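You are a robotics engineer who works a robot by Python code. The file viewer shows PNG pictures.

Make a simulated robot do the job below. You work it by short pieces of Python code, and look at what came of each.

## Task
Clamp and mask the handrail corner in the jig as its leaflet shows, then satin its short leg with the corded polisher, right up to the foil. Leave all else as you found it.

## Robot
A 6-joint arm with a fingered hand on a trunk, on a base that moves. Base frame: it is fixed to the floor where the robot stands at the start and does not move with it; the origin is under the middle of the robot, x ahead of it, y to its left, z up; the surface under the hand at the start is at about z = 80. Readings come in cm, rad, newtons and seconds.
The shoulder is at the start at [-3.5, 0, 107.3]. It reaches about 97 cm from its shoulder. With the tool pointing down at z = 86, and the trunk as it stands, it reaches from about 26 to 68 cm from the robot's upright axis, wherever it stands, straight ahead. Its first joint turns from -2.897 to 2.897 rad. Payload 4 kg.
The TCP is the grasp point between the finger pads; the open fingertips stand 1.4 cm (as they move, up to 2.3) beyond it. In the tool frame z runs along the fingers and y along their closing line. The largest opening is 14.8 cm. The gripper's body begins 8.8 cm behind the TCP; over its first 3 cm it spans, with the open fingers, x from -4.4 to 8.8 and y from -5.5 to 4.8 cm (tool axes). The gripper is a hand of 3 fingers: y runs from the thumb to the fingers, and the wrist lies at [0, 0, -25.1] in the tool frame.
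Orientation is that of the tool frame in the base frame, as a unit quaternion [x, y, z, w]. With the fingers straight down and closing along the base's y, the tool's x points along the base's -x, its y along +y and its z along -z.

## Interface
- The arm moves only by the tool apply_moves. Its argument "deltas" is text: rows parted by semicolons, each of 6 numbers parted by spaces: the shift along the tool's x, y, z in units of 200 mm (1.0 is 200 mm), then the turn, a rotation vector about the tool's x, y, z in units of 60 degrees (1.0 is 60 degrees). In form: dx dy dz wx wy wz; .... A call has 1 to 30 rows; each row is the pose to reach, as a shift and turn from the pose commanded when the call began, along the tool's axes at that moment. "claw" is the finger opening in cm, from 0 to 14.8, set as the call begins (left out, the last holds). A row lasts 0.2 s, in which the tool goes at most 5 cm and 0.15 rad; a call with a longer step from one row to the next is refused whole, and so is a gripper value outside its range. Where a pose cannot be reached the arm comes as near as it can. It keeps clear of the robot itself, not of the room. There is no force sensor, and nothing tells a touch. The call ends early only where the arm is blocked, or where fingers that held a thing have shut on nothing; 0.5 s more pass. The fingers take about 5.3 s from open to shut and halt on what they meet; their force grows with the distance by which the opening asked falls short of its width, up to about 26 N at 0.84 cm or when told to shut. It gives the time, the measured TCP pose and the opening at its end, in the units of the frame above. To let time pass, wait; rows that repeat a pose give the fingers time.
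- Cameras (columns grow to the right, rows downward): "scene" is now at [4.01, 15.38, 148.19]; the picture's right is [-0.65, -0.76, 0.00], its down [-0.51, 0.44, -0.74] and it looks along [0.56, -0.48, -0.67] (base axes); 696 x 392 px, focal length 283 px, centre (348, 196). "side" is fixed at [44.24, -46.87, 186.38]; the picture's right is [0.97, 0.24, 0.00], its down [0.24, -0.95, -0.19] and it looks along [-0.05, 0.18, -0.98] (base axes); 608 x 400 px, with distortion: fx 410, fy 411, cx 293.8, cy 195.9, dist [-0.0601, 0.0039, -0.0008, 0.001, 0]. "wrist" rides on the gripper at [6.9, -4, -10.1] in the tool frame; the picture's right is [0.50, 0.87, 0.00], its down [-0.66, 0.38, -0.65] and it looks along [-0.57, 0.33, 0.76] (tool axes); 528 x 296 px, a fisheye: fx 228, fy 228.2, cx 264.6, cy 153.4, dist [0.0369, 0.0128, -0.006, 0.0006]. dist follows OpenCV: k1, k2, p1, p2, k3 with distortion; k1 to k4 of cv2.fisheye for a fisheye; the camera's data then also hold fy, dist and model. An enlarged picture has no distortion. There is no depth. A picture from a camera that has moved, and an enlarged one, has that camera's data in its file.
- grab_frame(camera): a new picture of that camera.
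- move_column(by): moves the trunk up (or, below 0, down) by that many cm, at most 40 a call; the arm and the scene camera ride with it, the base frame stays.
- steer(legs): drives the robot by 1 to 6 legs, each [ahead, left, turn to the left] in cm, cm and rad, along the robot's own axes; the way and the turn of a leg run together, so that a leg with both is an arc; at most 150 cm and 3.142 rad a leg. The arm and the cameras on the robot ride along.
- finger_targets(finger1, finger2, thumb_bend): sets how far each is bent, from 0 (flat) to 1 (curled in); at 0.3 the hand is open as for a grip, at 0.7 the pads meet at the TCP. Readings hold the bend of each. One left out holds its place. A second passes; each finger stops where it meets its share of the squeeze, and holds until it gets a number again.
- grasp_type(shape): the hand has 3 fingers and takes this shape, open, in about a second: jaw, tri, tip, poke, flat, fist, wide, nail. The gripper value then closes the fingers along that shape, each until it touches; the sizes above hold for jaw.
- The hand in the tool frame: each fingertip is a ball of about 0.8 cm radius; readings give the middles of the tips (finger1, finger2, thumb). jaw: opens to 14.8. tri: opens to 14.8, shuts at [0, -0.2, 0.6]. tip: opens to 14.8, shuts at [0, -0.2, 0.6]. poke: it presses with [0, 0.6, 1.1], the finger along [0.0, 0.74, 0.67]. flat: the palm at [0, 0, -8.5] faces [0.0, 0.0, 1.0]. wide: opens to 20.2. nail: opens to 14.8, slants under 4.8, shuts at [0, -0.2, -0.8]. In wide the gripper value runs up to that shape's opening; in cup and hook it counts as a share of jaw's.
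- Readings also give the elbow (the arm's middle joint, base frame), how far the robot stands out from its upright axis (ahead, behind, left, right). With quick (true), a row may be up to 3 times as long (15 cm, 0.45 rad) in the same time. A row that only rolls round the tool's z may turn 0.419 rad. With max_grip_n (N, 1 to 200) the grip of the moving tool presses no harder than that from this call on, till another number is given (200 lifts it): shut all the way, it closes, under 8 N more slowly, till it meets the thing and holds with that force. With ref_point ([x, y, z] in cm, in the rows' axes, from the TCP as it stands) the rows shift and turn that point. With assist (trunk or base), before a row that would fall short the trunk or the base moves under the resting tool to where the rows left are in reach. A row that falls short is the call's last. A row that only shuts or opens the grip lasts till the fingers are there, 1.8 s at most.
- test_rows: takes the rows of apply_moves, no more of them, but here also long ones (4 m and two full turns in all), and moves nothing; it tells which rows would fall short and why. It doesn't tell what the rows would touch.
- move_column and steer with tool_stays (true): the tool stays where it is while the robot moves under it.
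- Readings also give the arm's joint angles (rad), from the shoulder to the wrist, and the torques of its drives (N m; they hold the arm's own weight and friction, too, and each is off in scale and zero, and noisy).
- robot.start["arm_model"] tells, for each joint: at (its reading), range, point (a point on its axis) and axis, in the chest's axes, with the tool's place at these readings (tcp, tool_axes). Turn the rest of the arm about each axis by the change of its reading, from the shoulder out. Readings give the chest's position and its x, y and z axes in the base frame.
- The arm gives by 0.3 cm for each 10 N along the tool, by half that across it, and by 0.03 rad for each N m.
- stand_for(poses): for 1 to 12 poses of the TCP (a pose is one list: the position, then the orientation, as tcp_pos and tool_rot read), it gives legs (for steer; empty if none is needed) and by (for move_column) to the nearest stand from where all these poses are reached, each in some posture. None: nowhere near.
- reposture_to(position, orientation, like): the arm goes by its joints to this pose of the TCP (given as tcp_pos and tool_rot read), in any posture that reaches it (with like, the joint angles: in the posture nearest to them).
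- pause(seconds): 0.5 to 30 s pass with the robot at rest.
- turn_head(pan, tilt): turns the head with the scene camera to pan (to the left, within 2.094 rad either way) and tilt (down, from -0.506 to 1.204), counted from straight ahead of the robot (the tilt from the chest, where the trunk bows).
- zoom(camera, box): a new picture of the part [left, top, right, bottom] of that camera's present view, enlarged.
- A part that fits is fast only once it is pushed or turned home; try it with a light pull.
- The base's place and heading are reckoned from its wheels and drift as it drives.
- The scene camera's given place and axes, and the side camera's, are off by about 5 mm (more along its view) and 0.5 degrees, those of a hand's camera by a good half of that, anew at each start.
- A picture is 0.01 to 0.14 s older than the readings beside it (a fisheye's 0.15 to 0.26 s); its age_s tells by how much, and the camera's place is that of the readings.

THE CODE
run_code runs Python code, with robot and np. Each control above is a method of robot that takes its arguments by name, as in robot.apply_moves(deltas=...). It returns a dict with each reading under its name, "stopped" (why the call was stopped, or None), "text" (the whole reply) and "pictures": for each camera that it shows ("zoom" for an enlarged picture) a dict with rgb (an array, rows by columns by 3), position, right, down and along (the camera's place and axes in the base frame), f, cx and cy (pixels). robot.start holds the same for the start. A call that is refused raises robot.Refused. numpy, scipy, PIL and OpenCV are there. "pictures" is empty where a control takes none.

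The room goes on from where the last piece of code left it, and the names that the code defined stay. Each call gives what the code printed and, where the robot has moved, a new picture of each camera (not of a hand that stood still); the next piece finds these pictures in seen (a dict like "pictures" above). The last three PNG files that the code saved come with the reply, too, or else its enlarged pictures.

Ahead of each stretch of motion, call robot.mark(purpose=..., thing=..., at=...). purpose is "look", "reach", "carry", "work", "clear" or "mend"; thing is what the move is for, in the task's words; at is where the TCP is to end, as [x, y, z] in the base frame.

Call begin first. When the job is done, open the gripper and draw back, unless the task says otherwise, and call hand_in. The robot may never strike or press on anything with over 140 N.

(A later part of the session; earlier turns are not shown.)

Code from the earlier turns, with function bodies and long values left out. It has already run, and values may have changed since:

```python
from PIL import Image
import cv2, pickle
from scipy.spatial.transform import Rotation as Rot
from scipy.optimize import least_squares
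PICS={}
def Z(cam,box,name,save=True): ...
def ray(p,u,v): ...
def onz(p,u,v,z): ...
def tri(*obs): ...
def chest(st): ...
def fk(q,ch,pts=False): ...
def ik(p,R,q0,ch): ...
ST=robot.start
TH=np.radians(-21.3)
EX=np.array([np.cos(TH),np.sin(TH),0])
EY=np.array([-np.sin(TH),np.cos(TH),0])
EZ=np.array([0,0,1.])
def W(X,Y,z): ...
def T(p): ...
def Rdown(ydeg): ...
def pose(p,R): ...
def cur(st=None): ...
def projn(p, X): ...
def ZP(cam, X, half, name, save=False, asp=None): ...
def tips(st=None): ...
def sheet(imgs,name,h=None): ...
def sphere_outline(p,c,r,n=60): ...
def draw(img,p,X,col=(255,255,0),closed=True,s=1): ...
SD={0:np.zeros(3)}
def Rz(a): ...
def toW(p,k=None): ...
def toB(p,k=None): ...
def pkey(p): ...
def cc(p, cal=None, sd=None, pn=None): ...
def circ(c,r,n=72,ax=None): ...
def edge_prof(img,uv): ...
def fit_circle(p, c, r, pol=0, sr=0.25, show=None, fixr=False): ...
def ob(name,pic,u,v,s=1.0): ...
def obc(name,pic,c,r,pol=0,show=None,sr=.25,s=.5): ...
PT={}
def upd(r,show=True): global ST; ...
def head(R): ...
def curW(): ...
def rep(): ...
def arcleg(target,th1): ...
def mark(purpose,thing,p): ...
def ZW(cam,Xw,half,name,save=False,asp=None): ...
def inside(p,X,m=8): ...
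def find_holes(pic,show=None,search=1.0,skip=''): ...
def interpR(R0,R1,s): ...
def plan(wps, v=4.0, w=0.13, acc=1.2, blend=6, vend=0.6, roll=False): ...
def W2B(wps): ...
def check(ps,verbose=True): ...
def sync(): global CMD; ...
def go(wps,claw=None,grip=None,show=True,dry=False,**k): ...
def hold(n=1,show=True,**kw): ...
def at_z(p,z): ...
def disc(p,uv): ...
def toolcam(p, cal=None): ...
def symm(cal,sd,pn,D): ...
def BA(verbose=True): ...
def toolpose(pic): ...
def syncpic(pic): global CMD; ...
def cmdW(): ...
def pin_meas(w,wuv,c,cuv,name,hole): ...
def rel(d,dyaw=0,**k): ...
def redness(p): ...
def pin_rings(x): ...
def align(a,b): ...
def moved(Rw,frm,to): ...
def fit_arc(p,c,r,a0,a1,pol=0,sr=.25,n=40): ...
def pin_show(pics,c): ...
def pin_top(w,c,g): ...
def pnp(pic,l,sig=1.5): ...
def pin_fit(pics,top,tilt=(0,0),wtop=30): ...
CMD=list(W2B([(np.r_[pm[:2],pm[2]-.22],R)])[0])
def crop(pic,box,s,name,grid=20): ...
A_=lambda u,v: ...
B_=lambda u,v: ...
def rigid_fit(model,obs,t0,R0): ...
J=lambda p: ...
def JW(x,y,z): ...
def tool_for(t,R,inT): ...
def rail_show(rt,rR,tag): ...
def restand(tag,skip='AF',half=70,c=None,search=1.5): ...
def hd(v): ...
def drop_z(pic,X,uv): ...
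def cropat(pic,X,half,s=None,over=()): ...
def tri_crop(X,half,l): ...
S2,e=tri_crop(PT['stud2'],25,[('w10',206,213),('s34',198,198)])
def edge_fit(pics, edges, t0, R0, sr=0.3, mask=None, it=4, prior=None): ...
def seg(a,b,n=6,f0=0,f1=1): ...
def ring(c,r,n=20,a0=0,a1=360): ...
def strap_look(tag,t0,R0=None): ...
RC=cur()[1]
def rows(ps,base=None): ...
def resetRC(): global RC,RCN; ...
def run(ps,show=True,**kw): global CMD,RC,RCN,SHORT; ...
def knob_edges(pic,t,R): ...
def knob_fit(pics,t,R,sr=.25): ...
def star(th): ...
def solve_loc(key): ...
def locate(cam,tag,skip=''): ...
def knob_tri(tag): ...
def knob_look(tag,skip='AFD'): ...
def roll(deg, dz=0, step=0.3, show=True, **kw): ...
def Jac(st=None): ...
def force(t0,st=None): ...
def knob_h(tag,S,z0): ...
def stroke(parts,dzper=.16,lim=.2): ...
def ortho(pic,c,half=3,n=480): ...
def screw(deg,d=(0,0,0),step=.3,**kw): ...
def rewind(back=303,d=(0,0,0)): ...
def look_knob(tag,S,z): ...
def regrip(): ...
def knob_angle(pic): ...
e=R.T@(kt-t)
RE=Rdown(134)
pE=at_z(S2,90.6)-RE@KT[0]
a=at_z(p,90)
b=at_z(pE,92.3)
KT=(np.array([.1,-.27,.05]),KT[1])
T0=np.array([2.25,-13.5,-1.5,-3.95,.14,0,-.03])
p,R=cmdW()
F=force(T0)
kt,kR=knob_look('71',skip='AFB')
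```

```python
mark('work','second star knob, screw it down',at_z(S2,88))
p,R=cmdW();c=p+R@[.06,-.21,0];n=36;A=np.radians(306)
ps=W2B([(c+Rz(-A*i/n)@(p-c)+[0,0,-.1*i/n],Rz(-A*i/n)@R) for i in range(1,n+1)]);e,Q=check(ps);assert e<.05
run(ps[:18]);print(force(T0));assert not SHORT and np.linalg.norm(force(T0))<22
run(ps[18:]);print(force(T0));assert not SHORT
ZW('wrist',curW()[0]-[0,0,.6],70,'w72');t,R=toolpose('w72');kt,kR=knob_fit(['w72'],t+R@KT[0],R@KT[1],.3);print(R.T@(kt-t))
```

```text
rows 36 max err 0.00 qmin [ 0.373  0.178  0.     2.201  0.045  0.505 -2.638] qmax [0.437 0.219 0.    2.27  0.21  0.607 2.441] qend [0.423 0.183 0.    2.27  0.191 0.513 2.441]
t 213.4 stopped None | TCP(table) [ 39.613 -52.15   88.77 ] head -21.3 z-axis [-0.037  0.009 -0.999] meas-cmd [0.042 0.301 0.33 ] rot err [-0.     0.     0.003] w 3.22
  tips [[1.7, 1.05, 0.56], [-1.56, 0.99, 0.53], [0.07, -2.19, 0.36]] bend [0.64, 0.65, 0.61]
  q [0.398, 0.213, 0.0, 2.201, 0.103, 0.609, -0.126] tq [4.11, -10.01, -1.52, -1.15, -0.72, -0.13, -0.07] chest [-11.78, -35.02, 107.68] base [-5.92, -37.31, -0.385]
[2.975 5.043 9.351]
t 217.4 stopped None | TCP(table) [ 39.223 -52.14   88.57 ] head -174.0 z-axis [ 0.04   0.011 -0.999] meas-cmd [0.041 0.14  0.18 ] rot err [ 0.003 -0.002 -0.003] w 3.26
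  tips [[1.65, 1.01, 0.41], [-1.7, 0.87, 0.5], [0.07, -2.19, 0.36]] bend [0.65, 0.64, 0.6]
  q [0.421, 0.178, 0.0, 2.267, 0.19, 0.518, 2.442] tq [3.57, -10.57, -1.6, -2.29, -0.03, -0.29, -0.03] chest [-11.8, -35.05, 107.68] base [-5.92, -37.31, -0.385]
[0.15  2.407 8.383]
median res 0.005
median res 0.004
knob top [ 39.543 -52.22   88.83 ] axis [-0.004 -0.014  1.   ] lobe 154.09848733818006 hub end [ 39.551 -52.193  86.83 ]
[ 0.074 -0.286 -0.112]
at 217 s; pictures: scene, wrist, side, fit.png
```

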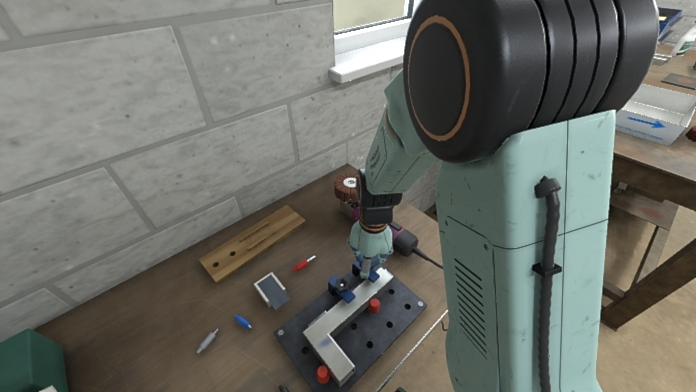

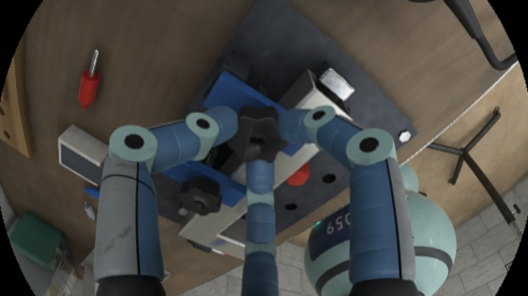

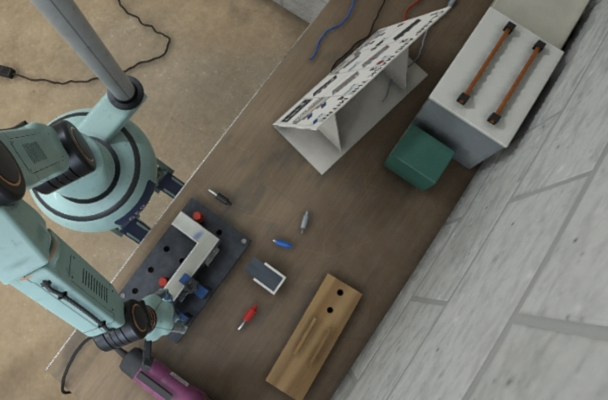

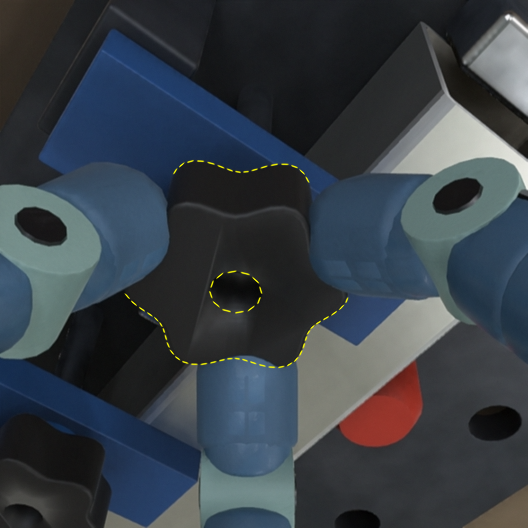

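```python
run([tuple(CMD)],show=False,claw=4.6);assert ST['gripper_width']>4.2
run(W2B([(at_z(c+W(.02,.05,0),88.43),Rdown(-167))]),show=False)
screw(-291,step=.41);rep()
z=look_knob('73',S2,88.75)
KT=(np.array([0,.03,-.35]),Rdown(124).T@Rz(TH+np.radians(154)))
ZW('wrist',curW()[0]-[0,0,.6],70,'w73');t,R=toolpose('w73');kt,kR=knob_fit(['w73'],t+R@KT[0],R@KT[1],.3);print(R.T@(kt-t),T(kt-t))
```

```text
-291 t 222.2 j6 -2.7 tq6 -0.02 yaw err -0.008 force [ 0.5 -0.1 -0.3] FKz 88.27 4.66 [[2.6, 1.44, 0.63], [-2.55, 1.5, 0.58], [-0.01, -3.08, 0.59]]
t 222.2 stopped None | TCP(table) [ 39.391 -52.16   88.3  ] head 124.5 z-axis [ 0.005  0.003 -1.   ] meas-cmd [-0.025  0.108 -0.13 ] rot err [ 0.003 -0.003 -0.008] w 4.66
  tips [[2.6, 1.44, 0.63], [-2.55, 1.5, 0.58], [-0.01, -3.08, 0.59]] bend [0.58, 0.58, 0.57]
  q [0.403, 0.201, 0.0, 2.239, 0.136, 0.548, -2.7] tq [2.36, -13.67, -1.41, -3.58, 0.13, 0.07, -0.02] chest [-11.79, -35.08, 107.68] base [-5.92, -37.3, -0.385]
scene used BCDEGH of BCDEGH [-0.003 -0.004 -0.008  0.     0.     0.001] [-0.  -0.1  0.1  0.4 -0.3 -0.4 -0.1  0.1 -0.1 -0.3  0.5  0.3]
knob top z 88.72 0.4031296763275721 0.011516042915502142
median res 0.002
median res 0.003
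knob top [ 39.455 -52.155  88.956] axis [ 0.015 -0.014  1.   ] lobe 157.7771717026523 hub end [ 39.425 -52.127  86.956]
[ 0.069 -0.043 -0.451] [-0.035 -0.076  0.45 ]
at 222 s; pictures: scene, wrist, side, fit.png
```

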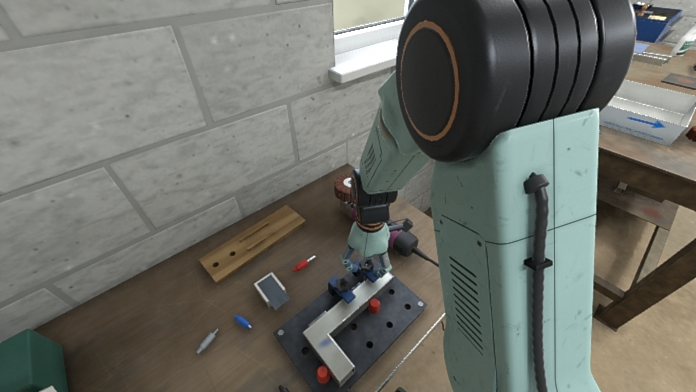

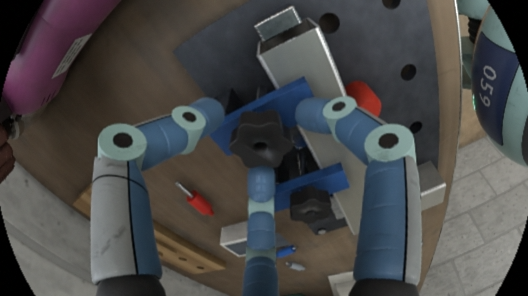

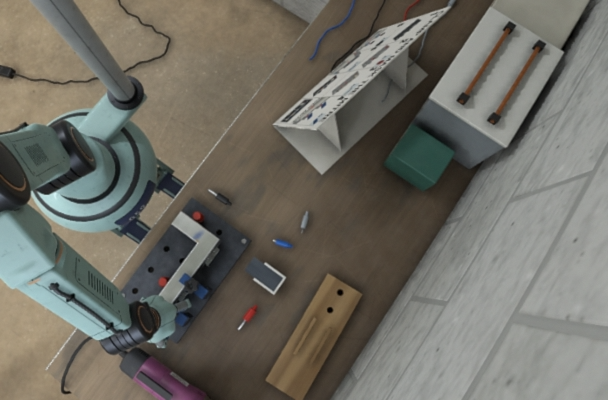

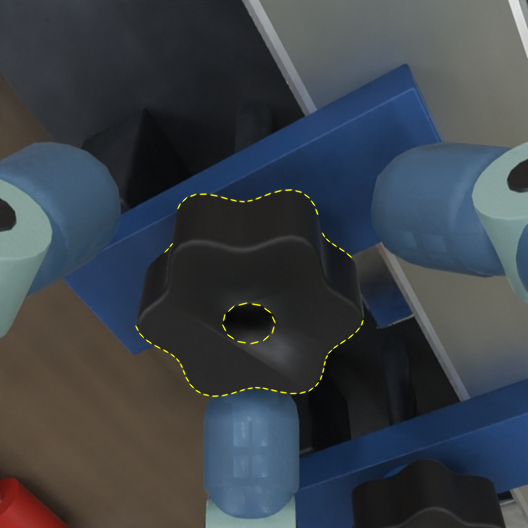

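```python
run([(CMD[0]+W(-.01,-.04,.03),CMD[1])]*3,show=False,claw=0,grip=200)
tight=stroke([300],.125)
for i in range(3):
    if tight: break
    rewind(301,(0,0,0));z=look_knob('74%d'%i,S2,z-.1);regrip()
    tight=stroke([300] if i<2 else [230,45,25,22],.125,lim=.2 if i<2 else .75)
print(tight)
ZW('wrist',curW()[0]-[0,0,.6],90,'w75');kt,kR=knob_angle('w75')
```

```text
300 t 227.5 j6 2.553 tq6 0.03 yaw err 0.001 force [ 2.3  1.6 -3.4] FKz 88.08 2.65 [[1.7, 0.99, 0.56], [-1.76, 1.01, 0.55], [0.0, -1.98, 0.51]]
-301 t 231.8 j6 -2.721 tq6 -0.05 yaw err 0.002 force [ 0.6 -0.1 -1.3] FKz 88.24 4.7 [[2.66, 1.66, 0.59], [-2.69, 1.56, 0.63], [-0.08, -3.17, 0.55]]
scene used BCDEGH of BCDEGH [-0.008 -0.003 -0.012  0.     0.     0.001] [-0.   0.  -0.2  0.2 -0.1 -0.4 -0.1  0.2 -0.  -0.1  0.5  0.1]
knob top z 88.61 0.4057551257435779 0.009547637920069123
300 t 237.6 j6 2.534 tq6 -0.03 yaw err 0.000 force [ 1.2 -2.1 -7.6] FKz 88.09 2.69 [[1.58, 1.04, 0.59], [-1.98, 0.98, 0.51], [0.05, -1.96, 0.44]]
-301 t 242.6 j6 -2.731 tq6 -0.04 yaw err 0.005 force [ 0.3 -0.7 -0.8] FKz 88.20 4.61 [[2.74, 1.52, 0.65], [-2.72, 1.48, 0.63], [0.02, -3.08, 0.53]]
scene used BCDEGH of BCDEGH [-0.006 -0.002 -0.011 -0.     0.     0.001] [-0.1 -0.2  0.1  0.4 -0.1 -0.3 -0.2  0.1 -0.1 -0.2  0.4  0.1]
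knob top z 88.52 0.40995939589100533 0.008125166826178589
300 t 248.3 j6 2.503 tq6 0.02 yaw err 0.005 force [ 4.2  3.1 -0.5] FKz 87.96 2.69 [[1.74, 1.06, 0.5], [-1.87, 0.83, 0.46], [-0.02, -1.92, 0.55]]
-301 t 252.6 j6 -2.749 tq6 -0.05 yaw err -0.004 force [ 0.3 -0.6 -0.1] FKz 88.01 4.77 [[2.76, 1.6, 0.5], [-2.71, 1.54, 0.51], [-0.05, -3.07, 0.61]]
scene used BCDEGH of BCDEGH [-0.007 -0.001 -0.008  0.     0.     0.001] [ 0.  -0.  -0.1  0.3 -0.2 -0.3 -0.2  0.1 -0.1 -0.1  0.6  0.1]
knob top z 88.40 0.4037360569673564 0.009175511429873481
230 t 257.1 j6 1.274 tq6 -0.02 yaw err 0.005 force [ 0.7  7.  -2.7] FKz 88.01 2.77 [[1.8, 0.96, 0.52], [-1.71, 0.93, 0.47], [-0.04, -1.87, 0.51]]
45 t 258.1 j6 2.044 tq6 0.09 yaw err 0.001 force [ 2.8  6.4 -3.2] FKz 88.04 2.74 [[1.8, 0.96, 0.52], [-1.84, 1.05, 0.54], [-0.04, -1.87, 0.51]]
25 t 258.9 j6 2.48 tq6 0.23 yaw err -0.005 force [ 5.   6.4 -4.2] FKz 88.00 2.75 [[1.93, 0.82, 0.51], [-1.68, 1.06, 0.54], [-0.04, -1.87, 0.51]]
22 t 259.7 j6 2.875 tq6 0.44 yaw err -0.004 force [ 5.2  5.7 -4.3] FKz 87.99 2.75 [[1.98, 0.73, 0.48], [-1.52, 1.23, 0.5], [-0.04, -1.87, 0.51]]
False
median res 0.004
median res 0.004
knob top [ 39.614 -52.248  88.512] axis [-0.007 -0.012  1.   ] lobe -156.55837198179802 hub end [ 39.628 -52.223  86.513]
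lobe mod 60: 23.4 lag 8.2
at 260 s; pictures: scene, wrist, side, fit.png
```

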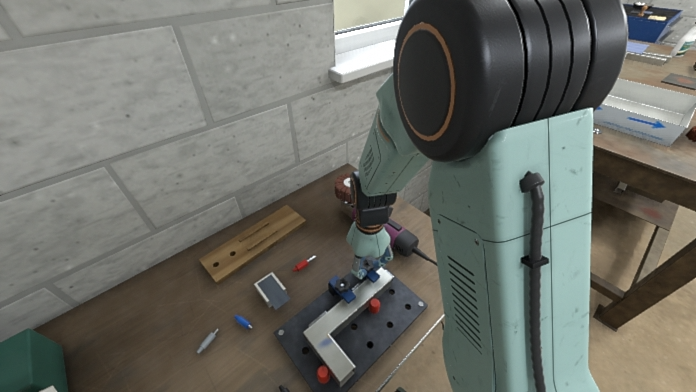

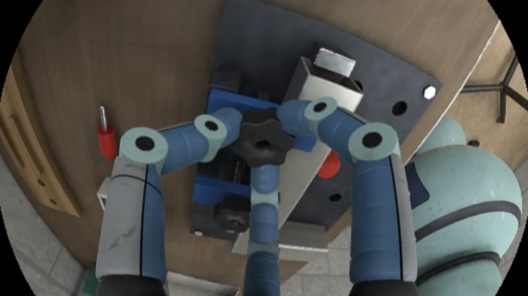

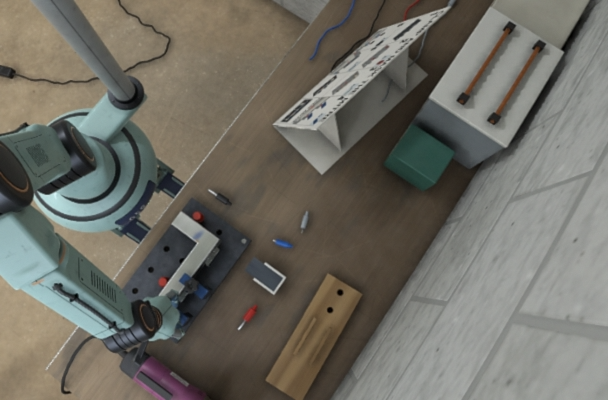

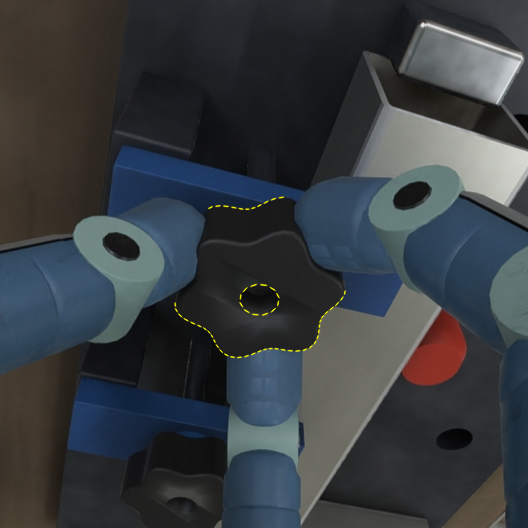

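```python
rewind(188.5,(0,0,0));regrip()
pk=0
for a in (45,14,10,8,8):
    screw(a,step=.14);tq=ST['joint torques'][6]
    if SHORT or tq>1.02 or tq<pk-.15: break
    pk=max(pk,tq)
ZW('wrist',curW()[0]-[0,0,.6],90,'w76');kt,kR=knob_angle('w76')
ZW('side',W(51,-32,83),36,'s_foil2',True);ZW('scene',W(51,-32,82.5),32,'c_foil2',True,asp=.75)
```

```text
-188.5 t 263.2 j6 -0.414 tq6 -0.04 yaw err -0.003 force [ 0.1 -0.1  0.9] FKz 88.02 4.59 [[2.52, 1.47, 0.57], [-2.72, 1.64, 0.56], [-0.04, -3.1, 0.58]]
45 t 266.4 j6 0.346 tq6 0.77 yaw err -0.018 force [-8.8 -8.4 -2.1] FKz 87.81 2.58 [[2.31, 0.55, 0.66], [-1.01, 1.39, 0.5], [0.0, -1.97, 0.55]]
14 t 267.3 j6 0.576 tq6 0.98 yaw err -0.029 force [-8.8 -4.5 -4.2] FKz 87.83 2.62 [[2.31, 0.55, 0.66], [-1.01, 1.39, 0.5], [0.0, -1.97, 0.55]]
10 t 268.2 j6 0.738 tq6 1.12 yaw err -0.038 force [-11.6  -3.2  -2.9] FKz 87.77 2.59 [[2.45, 0.37, 0.56], [-0.91, 1.51, 0.52], [0.0, -1.97, 0.55]]
median res 0.006
median res 0.006
knob top [ 39.645 -52.029  88.549] axis [0.003 0.001 1.   ] lobe -69.855904996265 hub end [ 39.639 -52.031  86.549]
lobe mod 60: 50.1 lag -26.5
at 268 s; pictures: scene, wrist, side, fit.png, s_foil2.png, c_foil2.png
```

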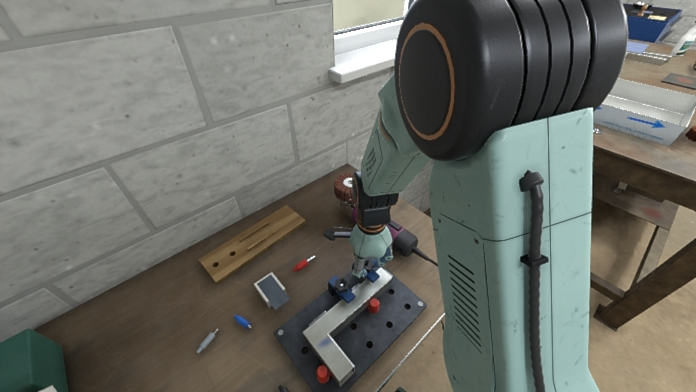

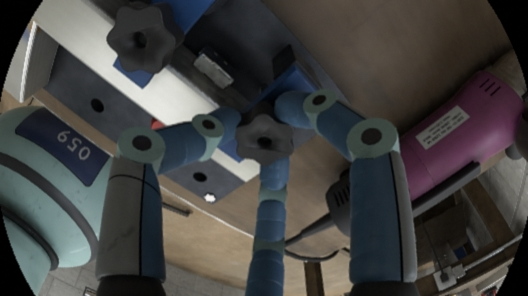

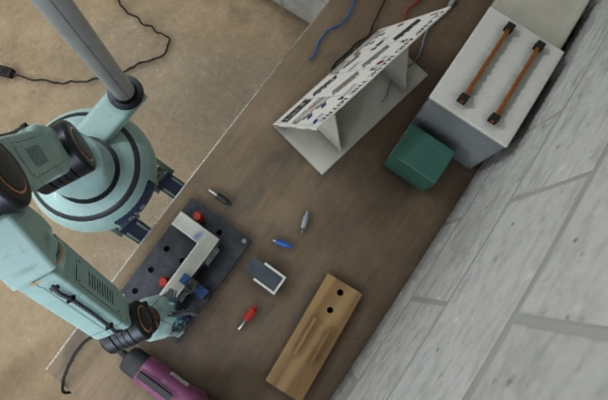

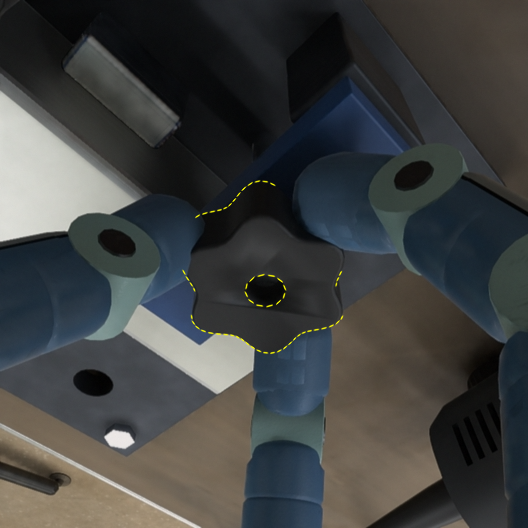

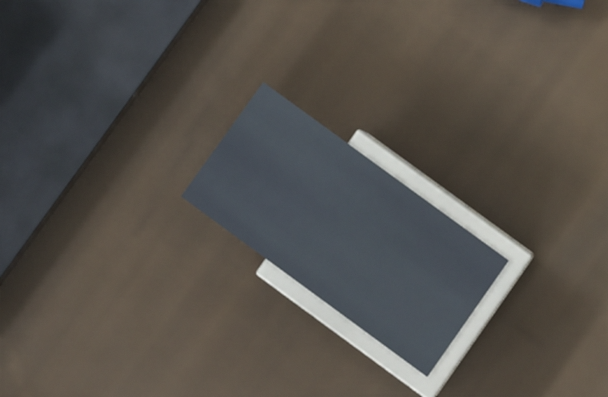

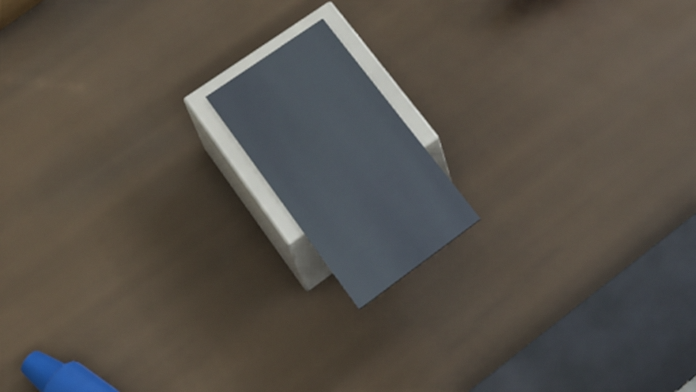

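```python
FO={}
for n,a,b in [('NL',(264,82),(359,308)),('NR',(183,196),(479,218)),('FL',(508,261),(206,96)),('FR',(427,376),(323,19)),('bNL',(358,128),(288,244)),('bNR',(255,272),(439,137))]:
    x,e=tri((cc('s_foil2'),*a),(cc('c_foil2'),*b));FO[n]=x;print(n,T(x),e)
# leaflet, rectified on the jig's holes
im=np.array(Image.open('leaf3.png'))
src=np.float32([(174,293),(166,220.5),(314.5,296.5),(309,239),(393.5,285.5),(388,229),(472,275),(467,217.5)]);dst=np.float32([J(PT['h'+k])[:2] for k in 'ABCDEFGH'])
Hm,_=cv2.findHomography(src,dst);print(np.abs(cv2.perspectiveTransform(src[None],Hm)[0]-dst).max())
S=np.array([[0,45,45*20],[45,0,45*9],[0,0,1.]]);o=cv2.warpPerspective(im,S@Hm@np.array([[1,0,.5],[0,1,.5],[0,0,1]]),(1350,800),flags=cv2.INTER_CUBIC);o=np.clip(o*1.6,0,255).astype(np.uint8)
Image.fromarray(o).save('fit.png')
ZW('wrist',W(50,-66,85),125,'w77',True)
ZW('side',W(38,-70,83),85,'s77',True)
```

```text
NL [ 47.052 -29.986  83.204] [0.0, 0.0]
NR [ 47.087 -34.07   83.201] [0.0, 0.0]
FL [ 56.055 -29.985  83.154] [0.03, 0.03]
FR [ 56.051 -34.065  83.13 ] [0.02, 0.02]
bNL [ 50.139 -29.445  83.15 ] [0.01, 0.01]
bNR [ 50.14  -34.608  83.125] [0.01, 0.01]
0.061312348
at 268 s; pictures: fit.png, w77.png, s77.png
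```

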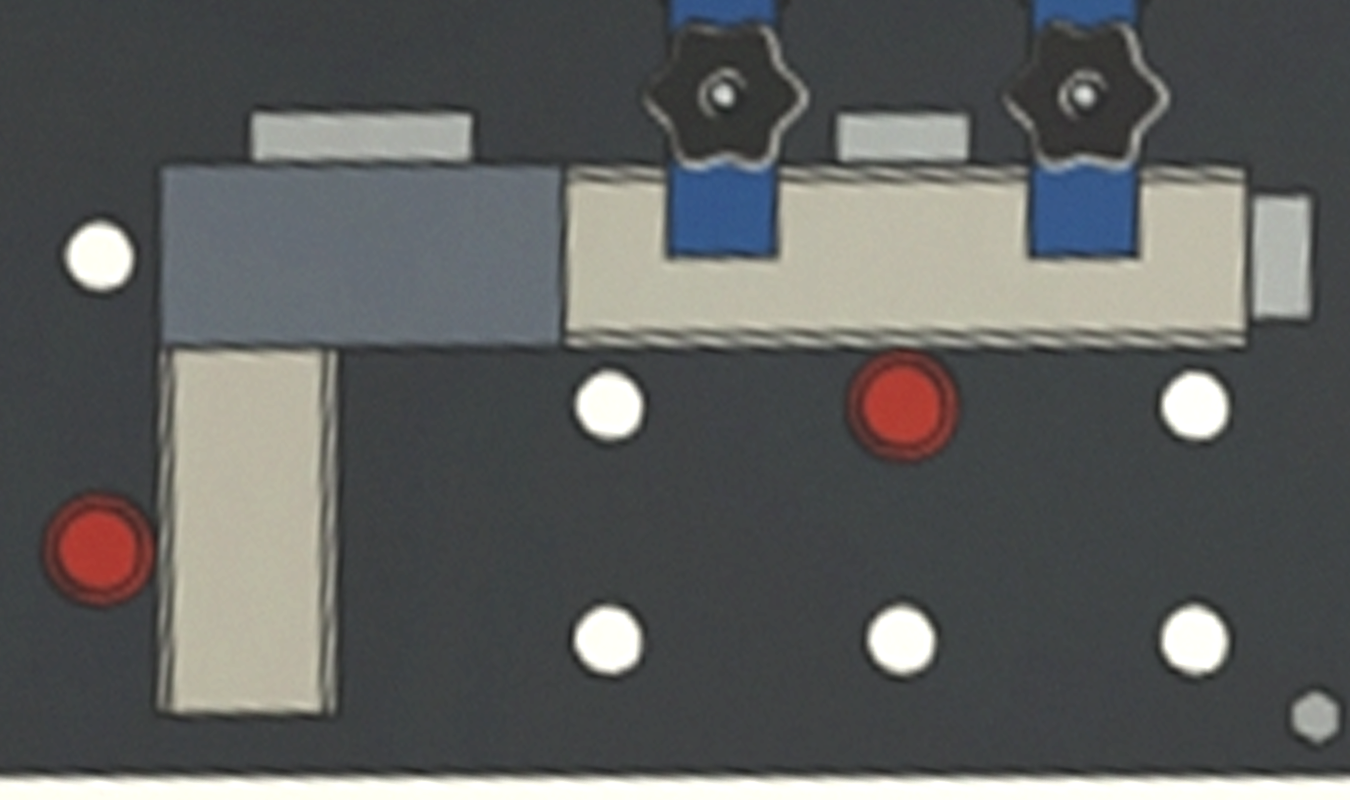

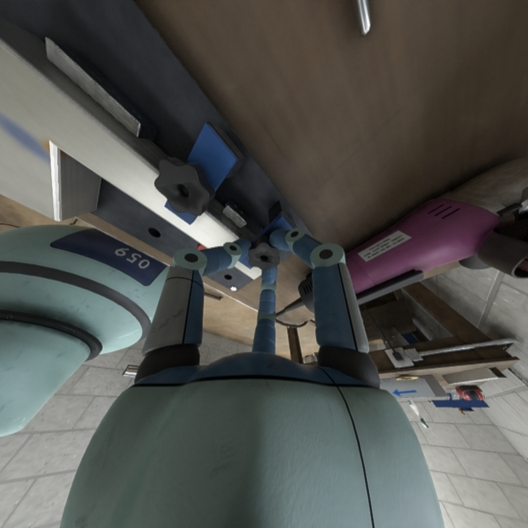

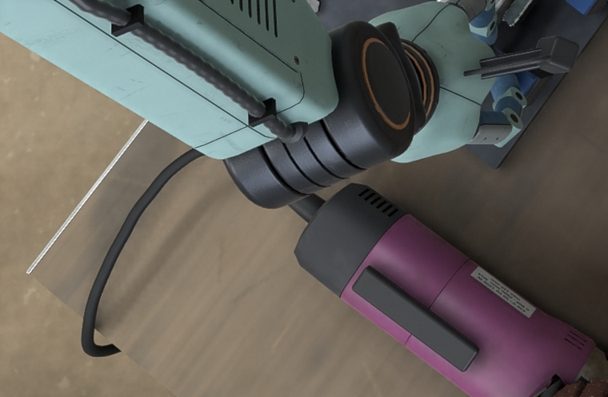

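```python
Z('side',[110,335,215,400],'s7',False);PICS['s7'].update(stand=0,st=ST)
PO={}
for n,l in dict(padRL=[('s7',184,218),('c12',474,229)],padRR=[('s7',155,257),('c12',489,217)],padFL=[('s7',362,352),('c12',334,161)],padFR=[('s7',336,391),('c12',350,149)],
 labRlo=[('s7',363,217),('c12',346,265),('w1',136,320)],labRup=[('s7',350,233),('c12',352,238),('w1',108,321)],labFlo=[('s7',458,287),('c12',278,229),('w1',136,364)],labFup=[('s7',445,302),('c12',283,203),('w1',108,365)],
 hub=[('c12',217,15),('c4',284,101)],ring=[('s7',20,66),('c12',627,364)],gland=[('s7',94,128),('c12',549,322)],handle=[('c12',328,72),('c4',462,264)],guard=[('c12',254,99),('c4',315,249)]).items():
    x,e=tri(*[(cc(p),u,v) for p,u,v in l]);PO[n]=x;print(n,T(x),e)
# body silhouettes: planes through the outline, fit a cylinder
def cyl_fit(l,x0):
    def f(x):
        a=W(40,x[0],x[1]);b=W(50,x[2],x[3]);u=(b-a)/np.linalg.norm(b-a);r=[]
        for pic,uu,vv in l:
            o,d=ray(cc(pic),uu,vv);n=np.cross(d,u);n/=np.linalg.norm(n);r.append(abs((o-a)@n)-x[4])
        return r
    s=least_squares(f,x0);print(s.x,s.fun.round(2));return s.x
cy=cyl_fit([('s7',247,131),('s7',349,205),('s7',136,266),('s7',241,345),('s7',440,272),('c12',437,331),('c12',362,283),('c12',300,252),('c12',499,230),('c12',540,252),('w1',152,255),('w1',149,310)],[-67,83.5,-67,83.5,3.2])
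ZW('wrist',W(43,-67,83),62,'w78');ZW('wrist',W(55,-66,85),50,'w79');sheet([PICS['w78']['rgb'],PICS['w79']['rgb']],'fit',640)
```

```text
padRL [ 41.727 -66.36   88.216] [0.13, 0.13]
padRR [ 41.774 -68.181  88.059] [0.02, 0.02]
padFL [ 50.944 -66.16   87.668] [0.08, 0.08]
padFR [ 51.028 -67.908  87.619] [0.11, 0.11]
labRlo [ 47.236 -63.743  83.204] [0.02, 0.04, 0.03]
labRup [ 47.39  -63.855  85.153] [0.01, 0.05, 0.05]
labFlo [ 52.268 -63.593  82.914] [0.07, 0.08, 0.08]
labFup [ 52.319 -63.733  84.873] [0.04, 0.06, 0.03]
hub [ 61.845 -67.26   92.057] [0.02, 0.02]
ring [ 31.508 -67.099  84.735] [0.15, 0.15]
gland [ 35.939 -66.964  84.799] [0.12, 0.12]
handle [ 60.011 -78.542  83.288] [0.02, 0.02]
guard [ 56.958 -65.623  89.145] [0.04, 0.04]
[-66.952  84.291 -66.89   83.679   3.307] [-0.11 -0.05 -0.05 -0.05 -0.02  0.1  -0.18  0.03  0.08  0.03  0.09  0.15]
at 268 s; pictures: fit.png
```

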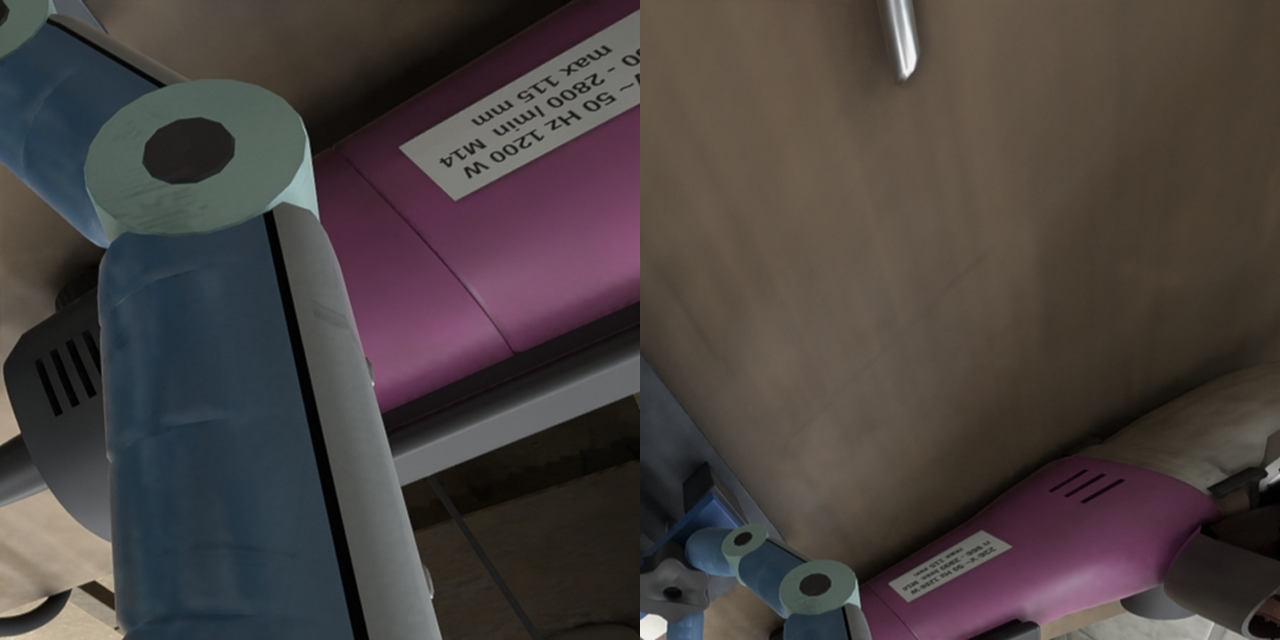

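```python
k=392/528
for uv in ((795,280),(740,418),(710,378)): print([T(onz(cc('c10'),uv[0]*k,uv[1]*k,z)).round(0) for z in (0,20,40)])
print('socket',[T(onz(cc(dict(PICS['sock'],stand=2,st=ST)),310,185,z)).round(0) for z in (65,75)])
n=robot.grab_frame(camera='scene')['pictures']['scene'];n.update(cam='scene',stand=2,st=ST);print('bench leg',T(onz(cc(n),606,322,0)))
n=robot.grab_frame(camera='side')['pictures']['side'];n.update(cam='side',stand=0,st=ST);print('tripod foot',T(onz(cc(n),48,166,0)))
def chest_at(X,Y,hdeg):
    c0,C0=chest(robot.start);Rr=Rz(TH+np.radians(hdeg));return W(X,Y,0)+Rr@c0,Rr@C0
def ikW(p,R,ch,q0=None):
    d=p-ch[0];a=-np.arctan2(d@ch[1][:,1],d@ch[1][:,0]);best=None
    for j6 in ((-2,0,2) if q0 is None else (q0[6],)):
        q,e=ik(p,R,[a,.4,0,1.8,0,.8,j6] if q0 is None else q0,ch)
        if best is None or e<best[1]-1e-3: best=(q,e)
    return best
RX=lambda d:Rot.from_rotvec(EX*np.radians(d)).as_matrix();RY=lambda d:Rot.from_rotvec(EY*np.radians(d)).as_matrix()
ch=chest_at(-5,-61,20)
for n,p,R in [('foil pick',W(48.3,-30,83.8),Rdown(90)),('foil up',W(48.3,-30,90),Rdown(90)),('foil place',W(33.6,-39.4,85.9),Rdown(180)),('pol tilt60',W(50,-67,84),RX(60)@Rdown(-90)),('pol tilt20',W(50,-65,81.5),RX(20)@Rdown(-90)),('pol up',W(50,-65,98),Rdown(-90)),('work near',W(14.5,-40.5,92),RY(20)@Rdown(-90)),('work far',W(23,-40.5,92),RY(20)@Rdown(-90)),('work flat',W(14.5,-40.5,88),Rdown(-90))]:
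    print(n,*ikW(p,R,ch))
```

```text
[array([  28., -118.,    0.]), array([  26., -102.,   20.]), array([ 24., -86.,  40.])]
[array([  24., -100.,    0.]), array([ 23., -87.,  20.]), array([ 21., -73.,  40.])]
[array([  28., -102.,    0.]), array([ 26., -88.,  20.]), array([ 24., -74.,  40.])]
socket [array([  47., -189.,   65.]), array([  43., -169.,   75.])]
bench leg [ -28.457 -164.733    0.   ]
tripod foot [-66.172 -54.043   0.   ]
foil pick [-0.173  0.845  0.     1.115 -0.034  1.015 -1.033] 1.7584177562960107e-14
foil up [-0.176  0.764  0.     1.086 -0.033  1.124 -1.034] 1.3644871347172196e-14
foil place [-0.156  0.42   0.     1.911 -0.044  0.644 -2.604] 4.174136323398591e-14
pol tilt60 [ 0.762  1.072  0.     1.134 -2.128 -1.541 -2.453] 3.95037185146413e-14
pol tilt20 [ 0.543  0.779  0.     1.431 -2.597 -0.933 -2.124] 3.3012814467328894e-14
pol up [0.419 0.491 0.    1.379 0.076 1.117 1.472] 2.4322700627376645e-13
work near [-0.273  0.152  0.     2.215  0.198  0.907  2.05 ] 9.89468920037282e-12
work far [-0.159  0.289  0.     1.972  0.165  1.027  1.973] 1.677927039417678e-13
work flat [-0.434  0.099  0.     2.439 -0.162  0.455  2.494] 5.397675563760367e-11
at 268 s; pictures: none, as the robot has not moved
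```

```python
mark('clear','second star knob',at_z(S2,93))
ax=RC[:,2].copy();run([(CMD[0],Rot.from_rotvec(-ax*a).as_matrix()@CMD[1]) for a in (.03,.08,.14,.2)],show=False,claw=4.6);assert ST['gripper_width']>4.2
sync();p,R=cmdW();h0=head(R)
mark('reach','masking foil',W(48.3,-29.9,83.8))
go([(at_z(p,93),Rdown(h0+12)),(W(44,-42,93),Rdown(25)),(W(47,-32,91),Rdown(90))],blend=[1.5,4],w=.147)
leg=arcleg(W(-5,-61,0),TH+np.radians(20));print(leg)
r=robot.steer(legs=[leg],tool_stays=True);STAND=3;SD[3]=SD[2].copy();upd(r,False);sync();resetRC();rep();print(r['text'])
```

```text
rows 24 max err 0.00 qmin [-0.151  0.096  0.     2.062 -0.04   0.541 -1.407] qmax [0.407 0.225 0.    2.248 0.137 0.699 0.562] qend [-0.151  0.225  0.     2.062 -0.04   0.687 -1.407]
t 274.8 stopped None | TCP(table) [ 47.204 -32.29   91.05 ] head 89.9 z-axis [ 0.006 -0.009 -1.   ] meas-cmd [ 0.204 -0.29   0.05 ] rot err [ 0.009 -0.006  0.001] w 4.65
  tips [[2.68, 1.47, 0.59], [-2.77, 1.65, 0.58], [0.04, -3.04, 0.65]] bend [0.58, 0.57, 0.57]
  q [-0.152, 0.23, 0.0, 2.056, -0.054, 0.684, -1.393] tq [0.52, -15.59, -1.57, -4.31, 0.07, -0.01, -0.01] chest [-11.77, -35.05, 107.77] base [-5.92, -37.3, -0.385]
[-16.814634106181238, -21.266277497066415, 0.36335689586520437]
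t 280.7 stopped None | TCP(table) [ 47.089 -32.078  90.89 ] head 89.9 z-axis [ 0.007 -0.003 -1.   ] meas-cmd [0. 0. 0.] rot err [0. 0. 0.] w 4.65
  tips [[2.68, 1.47, 0.59], [-2.77, 1.65, 0.58], [0.04, -3.04, 0.65]] bend [0.58, 0.57, 0.57]
  q [-0.159, 0.689, 0.0, 1.204, -0.038, 1.079, -1.047] tq [0.55, -23.74, -1.79, -5.66, 0.08, 0.06, 0.02] chest [-33.24, -54.49, 107.81] base [-26.49, -54.9, -0.024]
time_s: 280.7
tcp_pos: [32.46, -46.55, 90.89]
tool_rot: [0.185, 0.983, -0.002, 0.003]
gripper_width: 4.65
shape: jaw
bend: [0.58, 0.57, 0.57]
fingertips: [[2.68, 1.47, 0.59], [-2.77, 1.65, 0.58], [0.04, -3.04, 0.65]]
joint angles: [-0.159, 0.689, 0.0, 1.204, -0.038, 1.079, -1.047]
joint torques: [0.55, -23.74, -1.79, -5.66, 0.08, 0.06, 0.02]
elbow: [0.48, -50.9, 128.89]
trunk travel left (down, up): [-22.5, 9.2]
robot x, y, heading: [-26.49, -54.9, -0.024]
stands out: [65.9, 30.2, 36.2, 26.0]
chest position: [-33.24, -54.49, 107.81]
chest axes: [[0.9854, -0.0228, -0.1685], [0.0231, 0.9997, -0.0001], [0.1685, -0.0038, 0.9857]]
head pan, tilt: [-0.71, 0.737]
at 281 s; pictures: scene, wrist, side
```

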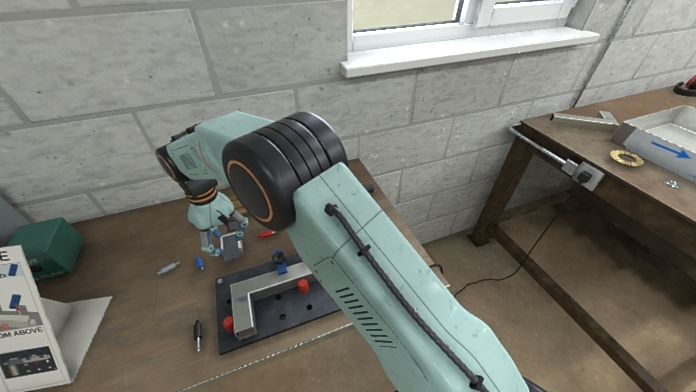

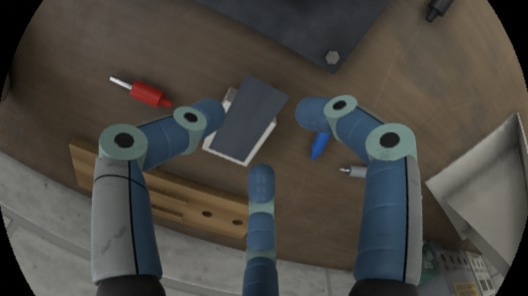

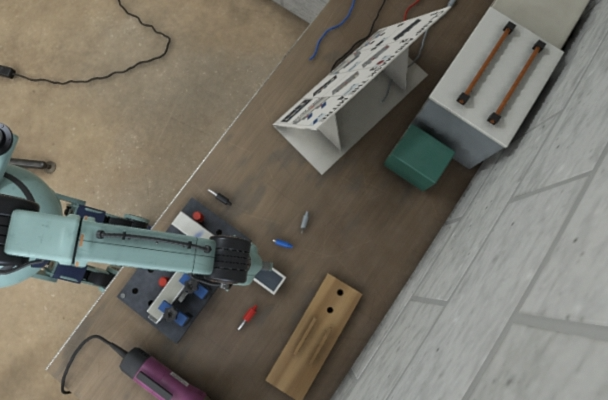

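```python
restand('c80',half=60);rep()
ZW('wrist',W(51,-32,83.2),75,'w80')
def fingers(**kw):
    r=robot.finger_targets(**kw);upd(r)
    ex=[l for l in r['text'].split('\n') if l.split(':')[0] not in robot.start and not l.startswith('joints allow')]
    if ex: print('!!',ex)
FT0=at_z((FO['NL']+FO['NR'])/2,83.18);FR0=Rz(TH)
FM=dict(NL=(0,2.04,0),NR=(0,-2.04,0),FL=(9,2.04,0),FR=(9,-2.04,0))
FE=seg(FM['NL'],FM['NR'],8)+seg(FM['NL'],FM['FL'],12)+seg(FM['FL'],FM['FR'],8)+seg(FM['NR'],FM['FR'],12)
ft,fR=edge_fit(['w80'],FE,FT0,FR0,sr=.35,it=5);print(T(ft-FT0),Rot.from_matrix(FR0.T@fR).as_rotvec())
fingers(finger1=.695,finger2=.695,thumb_bend=.41)
```

```text
{'B': [-0.11, 0.25], 'C': [-0.01, 0.23], 'D': [-0.03, 0.25], 'E': [0.01, 0.24]}
[ 0.031 -0.566 -0.007] [-0.5 -0.2  0.1  0.2 -0.  -0.1  0.2 -0.   0.  -0.  -0. ]
t 280.7 stopped None | TCP(table) [ 47.17  -32.417  90.89 ] head 89.6 z-axis [ 0.007 -0.003 -1.   ] meas-cmd [0. 0. 0.] rot err [0. 0. 0.] w 4.65
  tips [[2.68, 1.47, 0.59], [-2.77, 1.65, 0.58], [0.04, -3.04, 0.65]] bend [0.58, 0.57, 0.57]
  q [-0.159, 0.689, 0.0, 1.204, -0.038, 1.079, -1.047] tq [0.55, -23.74, -1.79, -5.66, 0.08, 0.06, 0.02] chest [-33.24, -54.49, 107.81] base [-26.49, -54.9, -0.024]
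median res 0.005
[-0.143  0.051  0.294] [-0.017 -0.045 -0.008]
t 281.7 stopped None | TCP(table) [ 47.179 -32.413  90.9  ] head 89.6 z-axis [ 0.007 -0.003 -1.   ] meas-cmd [0.009 0.004 0.01 ] rot err [0. 0. 0.] w 5.22
  tips [[0.89, 0.52, 0.59], [-1.08, 0.62, 0.76], [0.02, -6.13, 0.63]] bend [0.68, 0.68, 0.42]
  q [-0.159, 0.689, 0.0, 1.204, -0.038, 1.079, -1.047] tq [1.07, -22.91, -1.48, -6.0, 0.12, 0.14, 0.0] chest [-33.23, -54.49, 107.81] base [-26.49, -54.89, -0.024]
at 282 s; pictures: scene, wrist, side, fit.png
```

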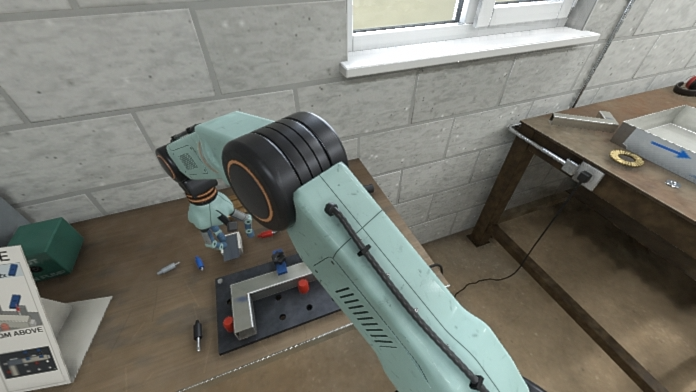

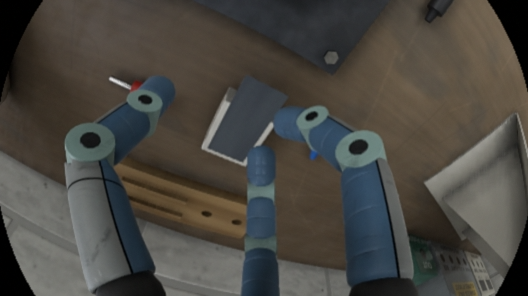

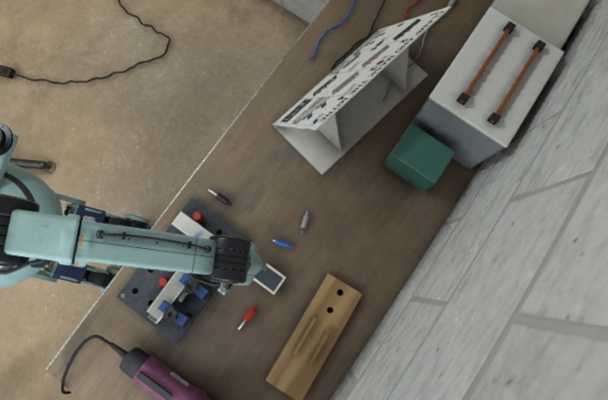

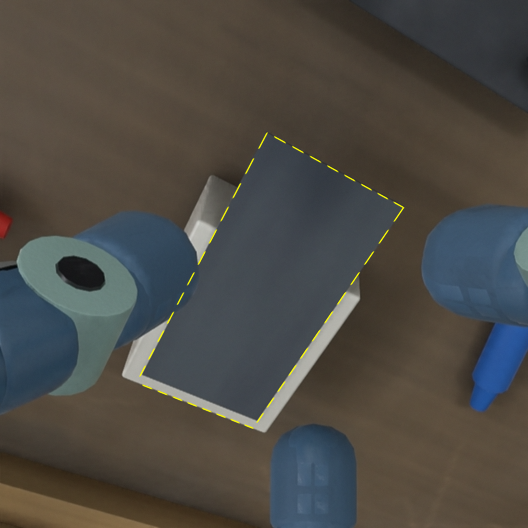

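```python
FW={k:FT0+FR0@v for k,v in FM.items()}
pnp('w80',[(FW['NR'],(268,132)),(FW['NL'],(404,207)),(FW['FL'],(257,421)),(FW['FR'],(141,375))],1.0)
syncpic('w80');print(T(cmdW()[0]))
g=FW['NL']+W(1.22,.68,0)
go([(at_z(g,87),Rdown(90)),(at_z(g,85.1),Rdown(90))],v=1.8,blend=1.5)
ZW('wrist',W(50,-32,83.2),85,'w81',True)
```

```text
pn [-0.111 -0.05   0.196  0.002 -0.    -0.   ] res [-0.6  0.7 -0.1  0.2 -0.6 -0.7  1.1 -0.6]
[ 47.455 -32.465  90.887]
rows 6 max err 0.00 qmin [-0.189  0.714  0.     1.07  -0.037  1.056 -1.047] qmax [-0.16   0.847  0.     1.171 -0.036  1.088 -1.026] qend [-0.188  0.847  0.     1.072 -0.036  1.056 -1.026]
t 283.3 stopped None | TCP(table) [ 47.936 -29.266  85.16 ] head 90.2 z-axis [ 0.006 -0.001 -1.   ] meas-cmd [-0.354  0.04   0.06 ] rot err [ 0.001 -0.006 -0.003] w 5.19
  tips [[0.82, 0.49, 0.56], [-0.88, 0.54, 0.59], [0.02, -6.13, 0.63]] bend [0.69, 0.69, 0.42]
  q [-0.194, 0.831, 0.0, 1.105, -0.04, 1.037, -1.019] tq [1.26, -24.55, -1.37, -6.02, 0.16, 0.05, -0.07] chest [-33.23, -54.49, 107.81] base [-26.49, -54.89, -0.024]
at 283 s; pictures: scene, wrist, side, w81.png
```

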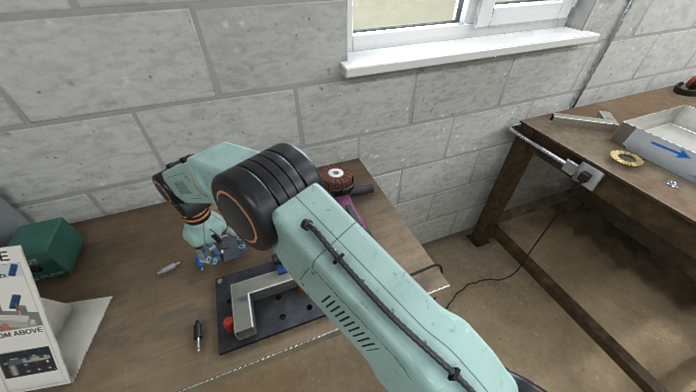

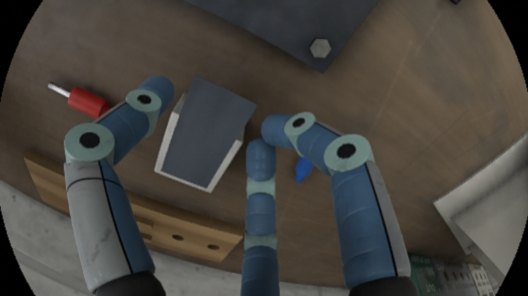

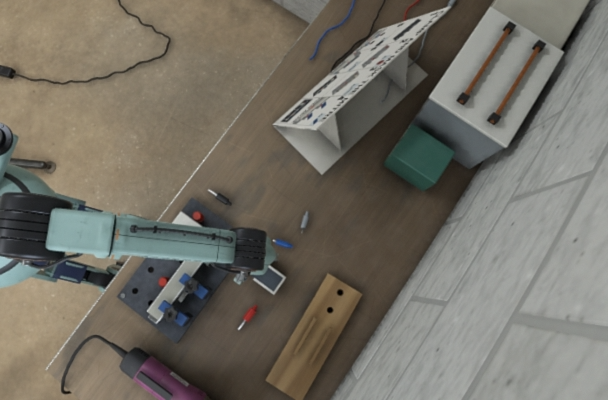

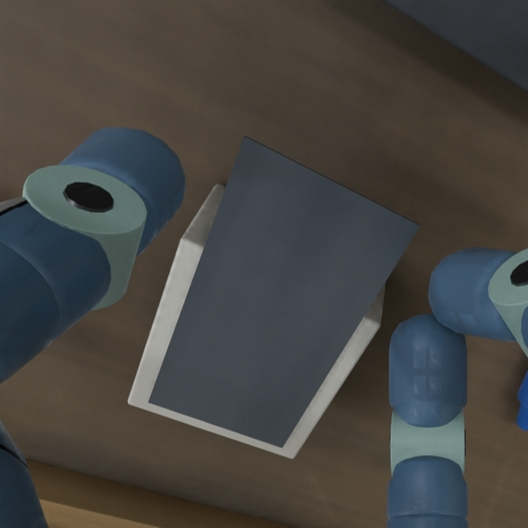

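```python
ZW('scene',W(60,-70,87),36,'c81')
pnp('w81',[(FW['NR'],(244.5,137.5)),(FW['NL'],(420,226.5)),(FW['FL'],(283,447.5)),(FW['FR'],(148.5,403))],1.0)
t,R=toolpose('w81');print(T(t),R.T@(FW['NL']-t),R.T@(FW['NR']-t));syncpic('w81')
g=FW['NL']+W(1.22,.55,0)
go([(at_z(g,83.9),Rdown(90)),(at_z(g+W(0,-.15,0),83.65),Rdown(90))],v=.6,blend=.1)
ZW('wrist',W(49.5,-31.5,83.2),85,'w82',True);ZW('scene',W(49,-31,83.2),22,'c82',True,asp=.7);Image.fromarray(PICS['c81']['rgb']).save('c81.png')
```

```text
pn [-0.04   0.023  0.032 -0.001 -0.001  0.   ] res [ 0.7  0.1 -0.4 -0.5 -1.   0.6  0.3  0. ]
[ 48.116 -29.18   85.245] [ 1.058 -0.811  2.058] [ 1.048 -4.891  2.056]
rows 3 max err 0.00 qmin [-0.19   0.847  0.     1.081 -0.039  1.028 -1.03 ] qmax [-0.184  0.863  0.     1.085 -0.036  1.041 -1.021] qend [-0.184  0.863  0.     1.085 -0.036  1.028 -1.03 ]
t 284.3 stopped None | TCP(table) [ 48.289 -29.827  83.44 ] head 90.0 z-axis [-0.003  0.004 -1.   ] meas-cmd [ 0.001 -0.239 -0.21 ] rot err [-0.004  0.003 -0.001] w 5.19
  tips [[0.82, 0.49, 0.56], [-0.88, 0.54, 0.59], [0.02, -6.13, 0.63]] bend [0.69, 0.69, 0.42]
  q [-0.182, 0.859, 0.0, 1.098, -0.03, 1.019, -1.037] tq [0.87, -24.0, -1.41, -5.4, 0.07, 0.02, -0.01] chest [-33.22, -54.49, 107.81] base [-26.49, -54.89, -0.024]
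at 284 s; pictures: scene, wrist, side, w82.png, c82.png, c81.png
```

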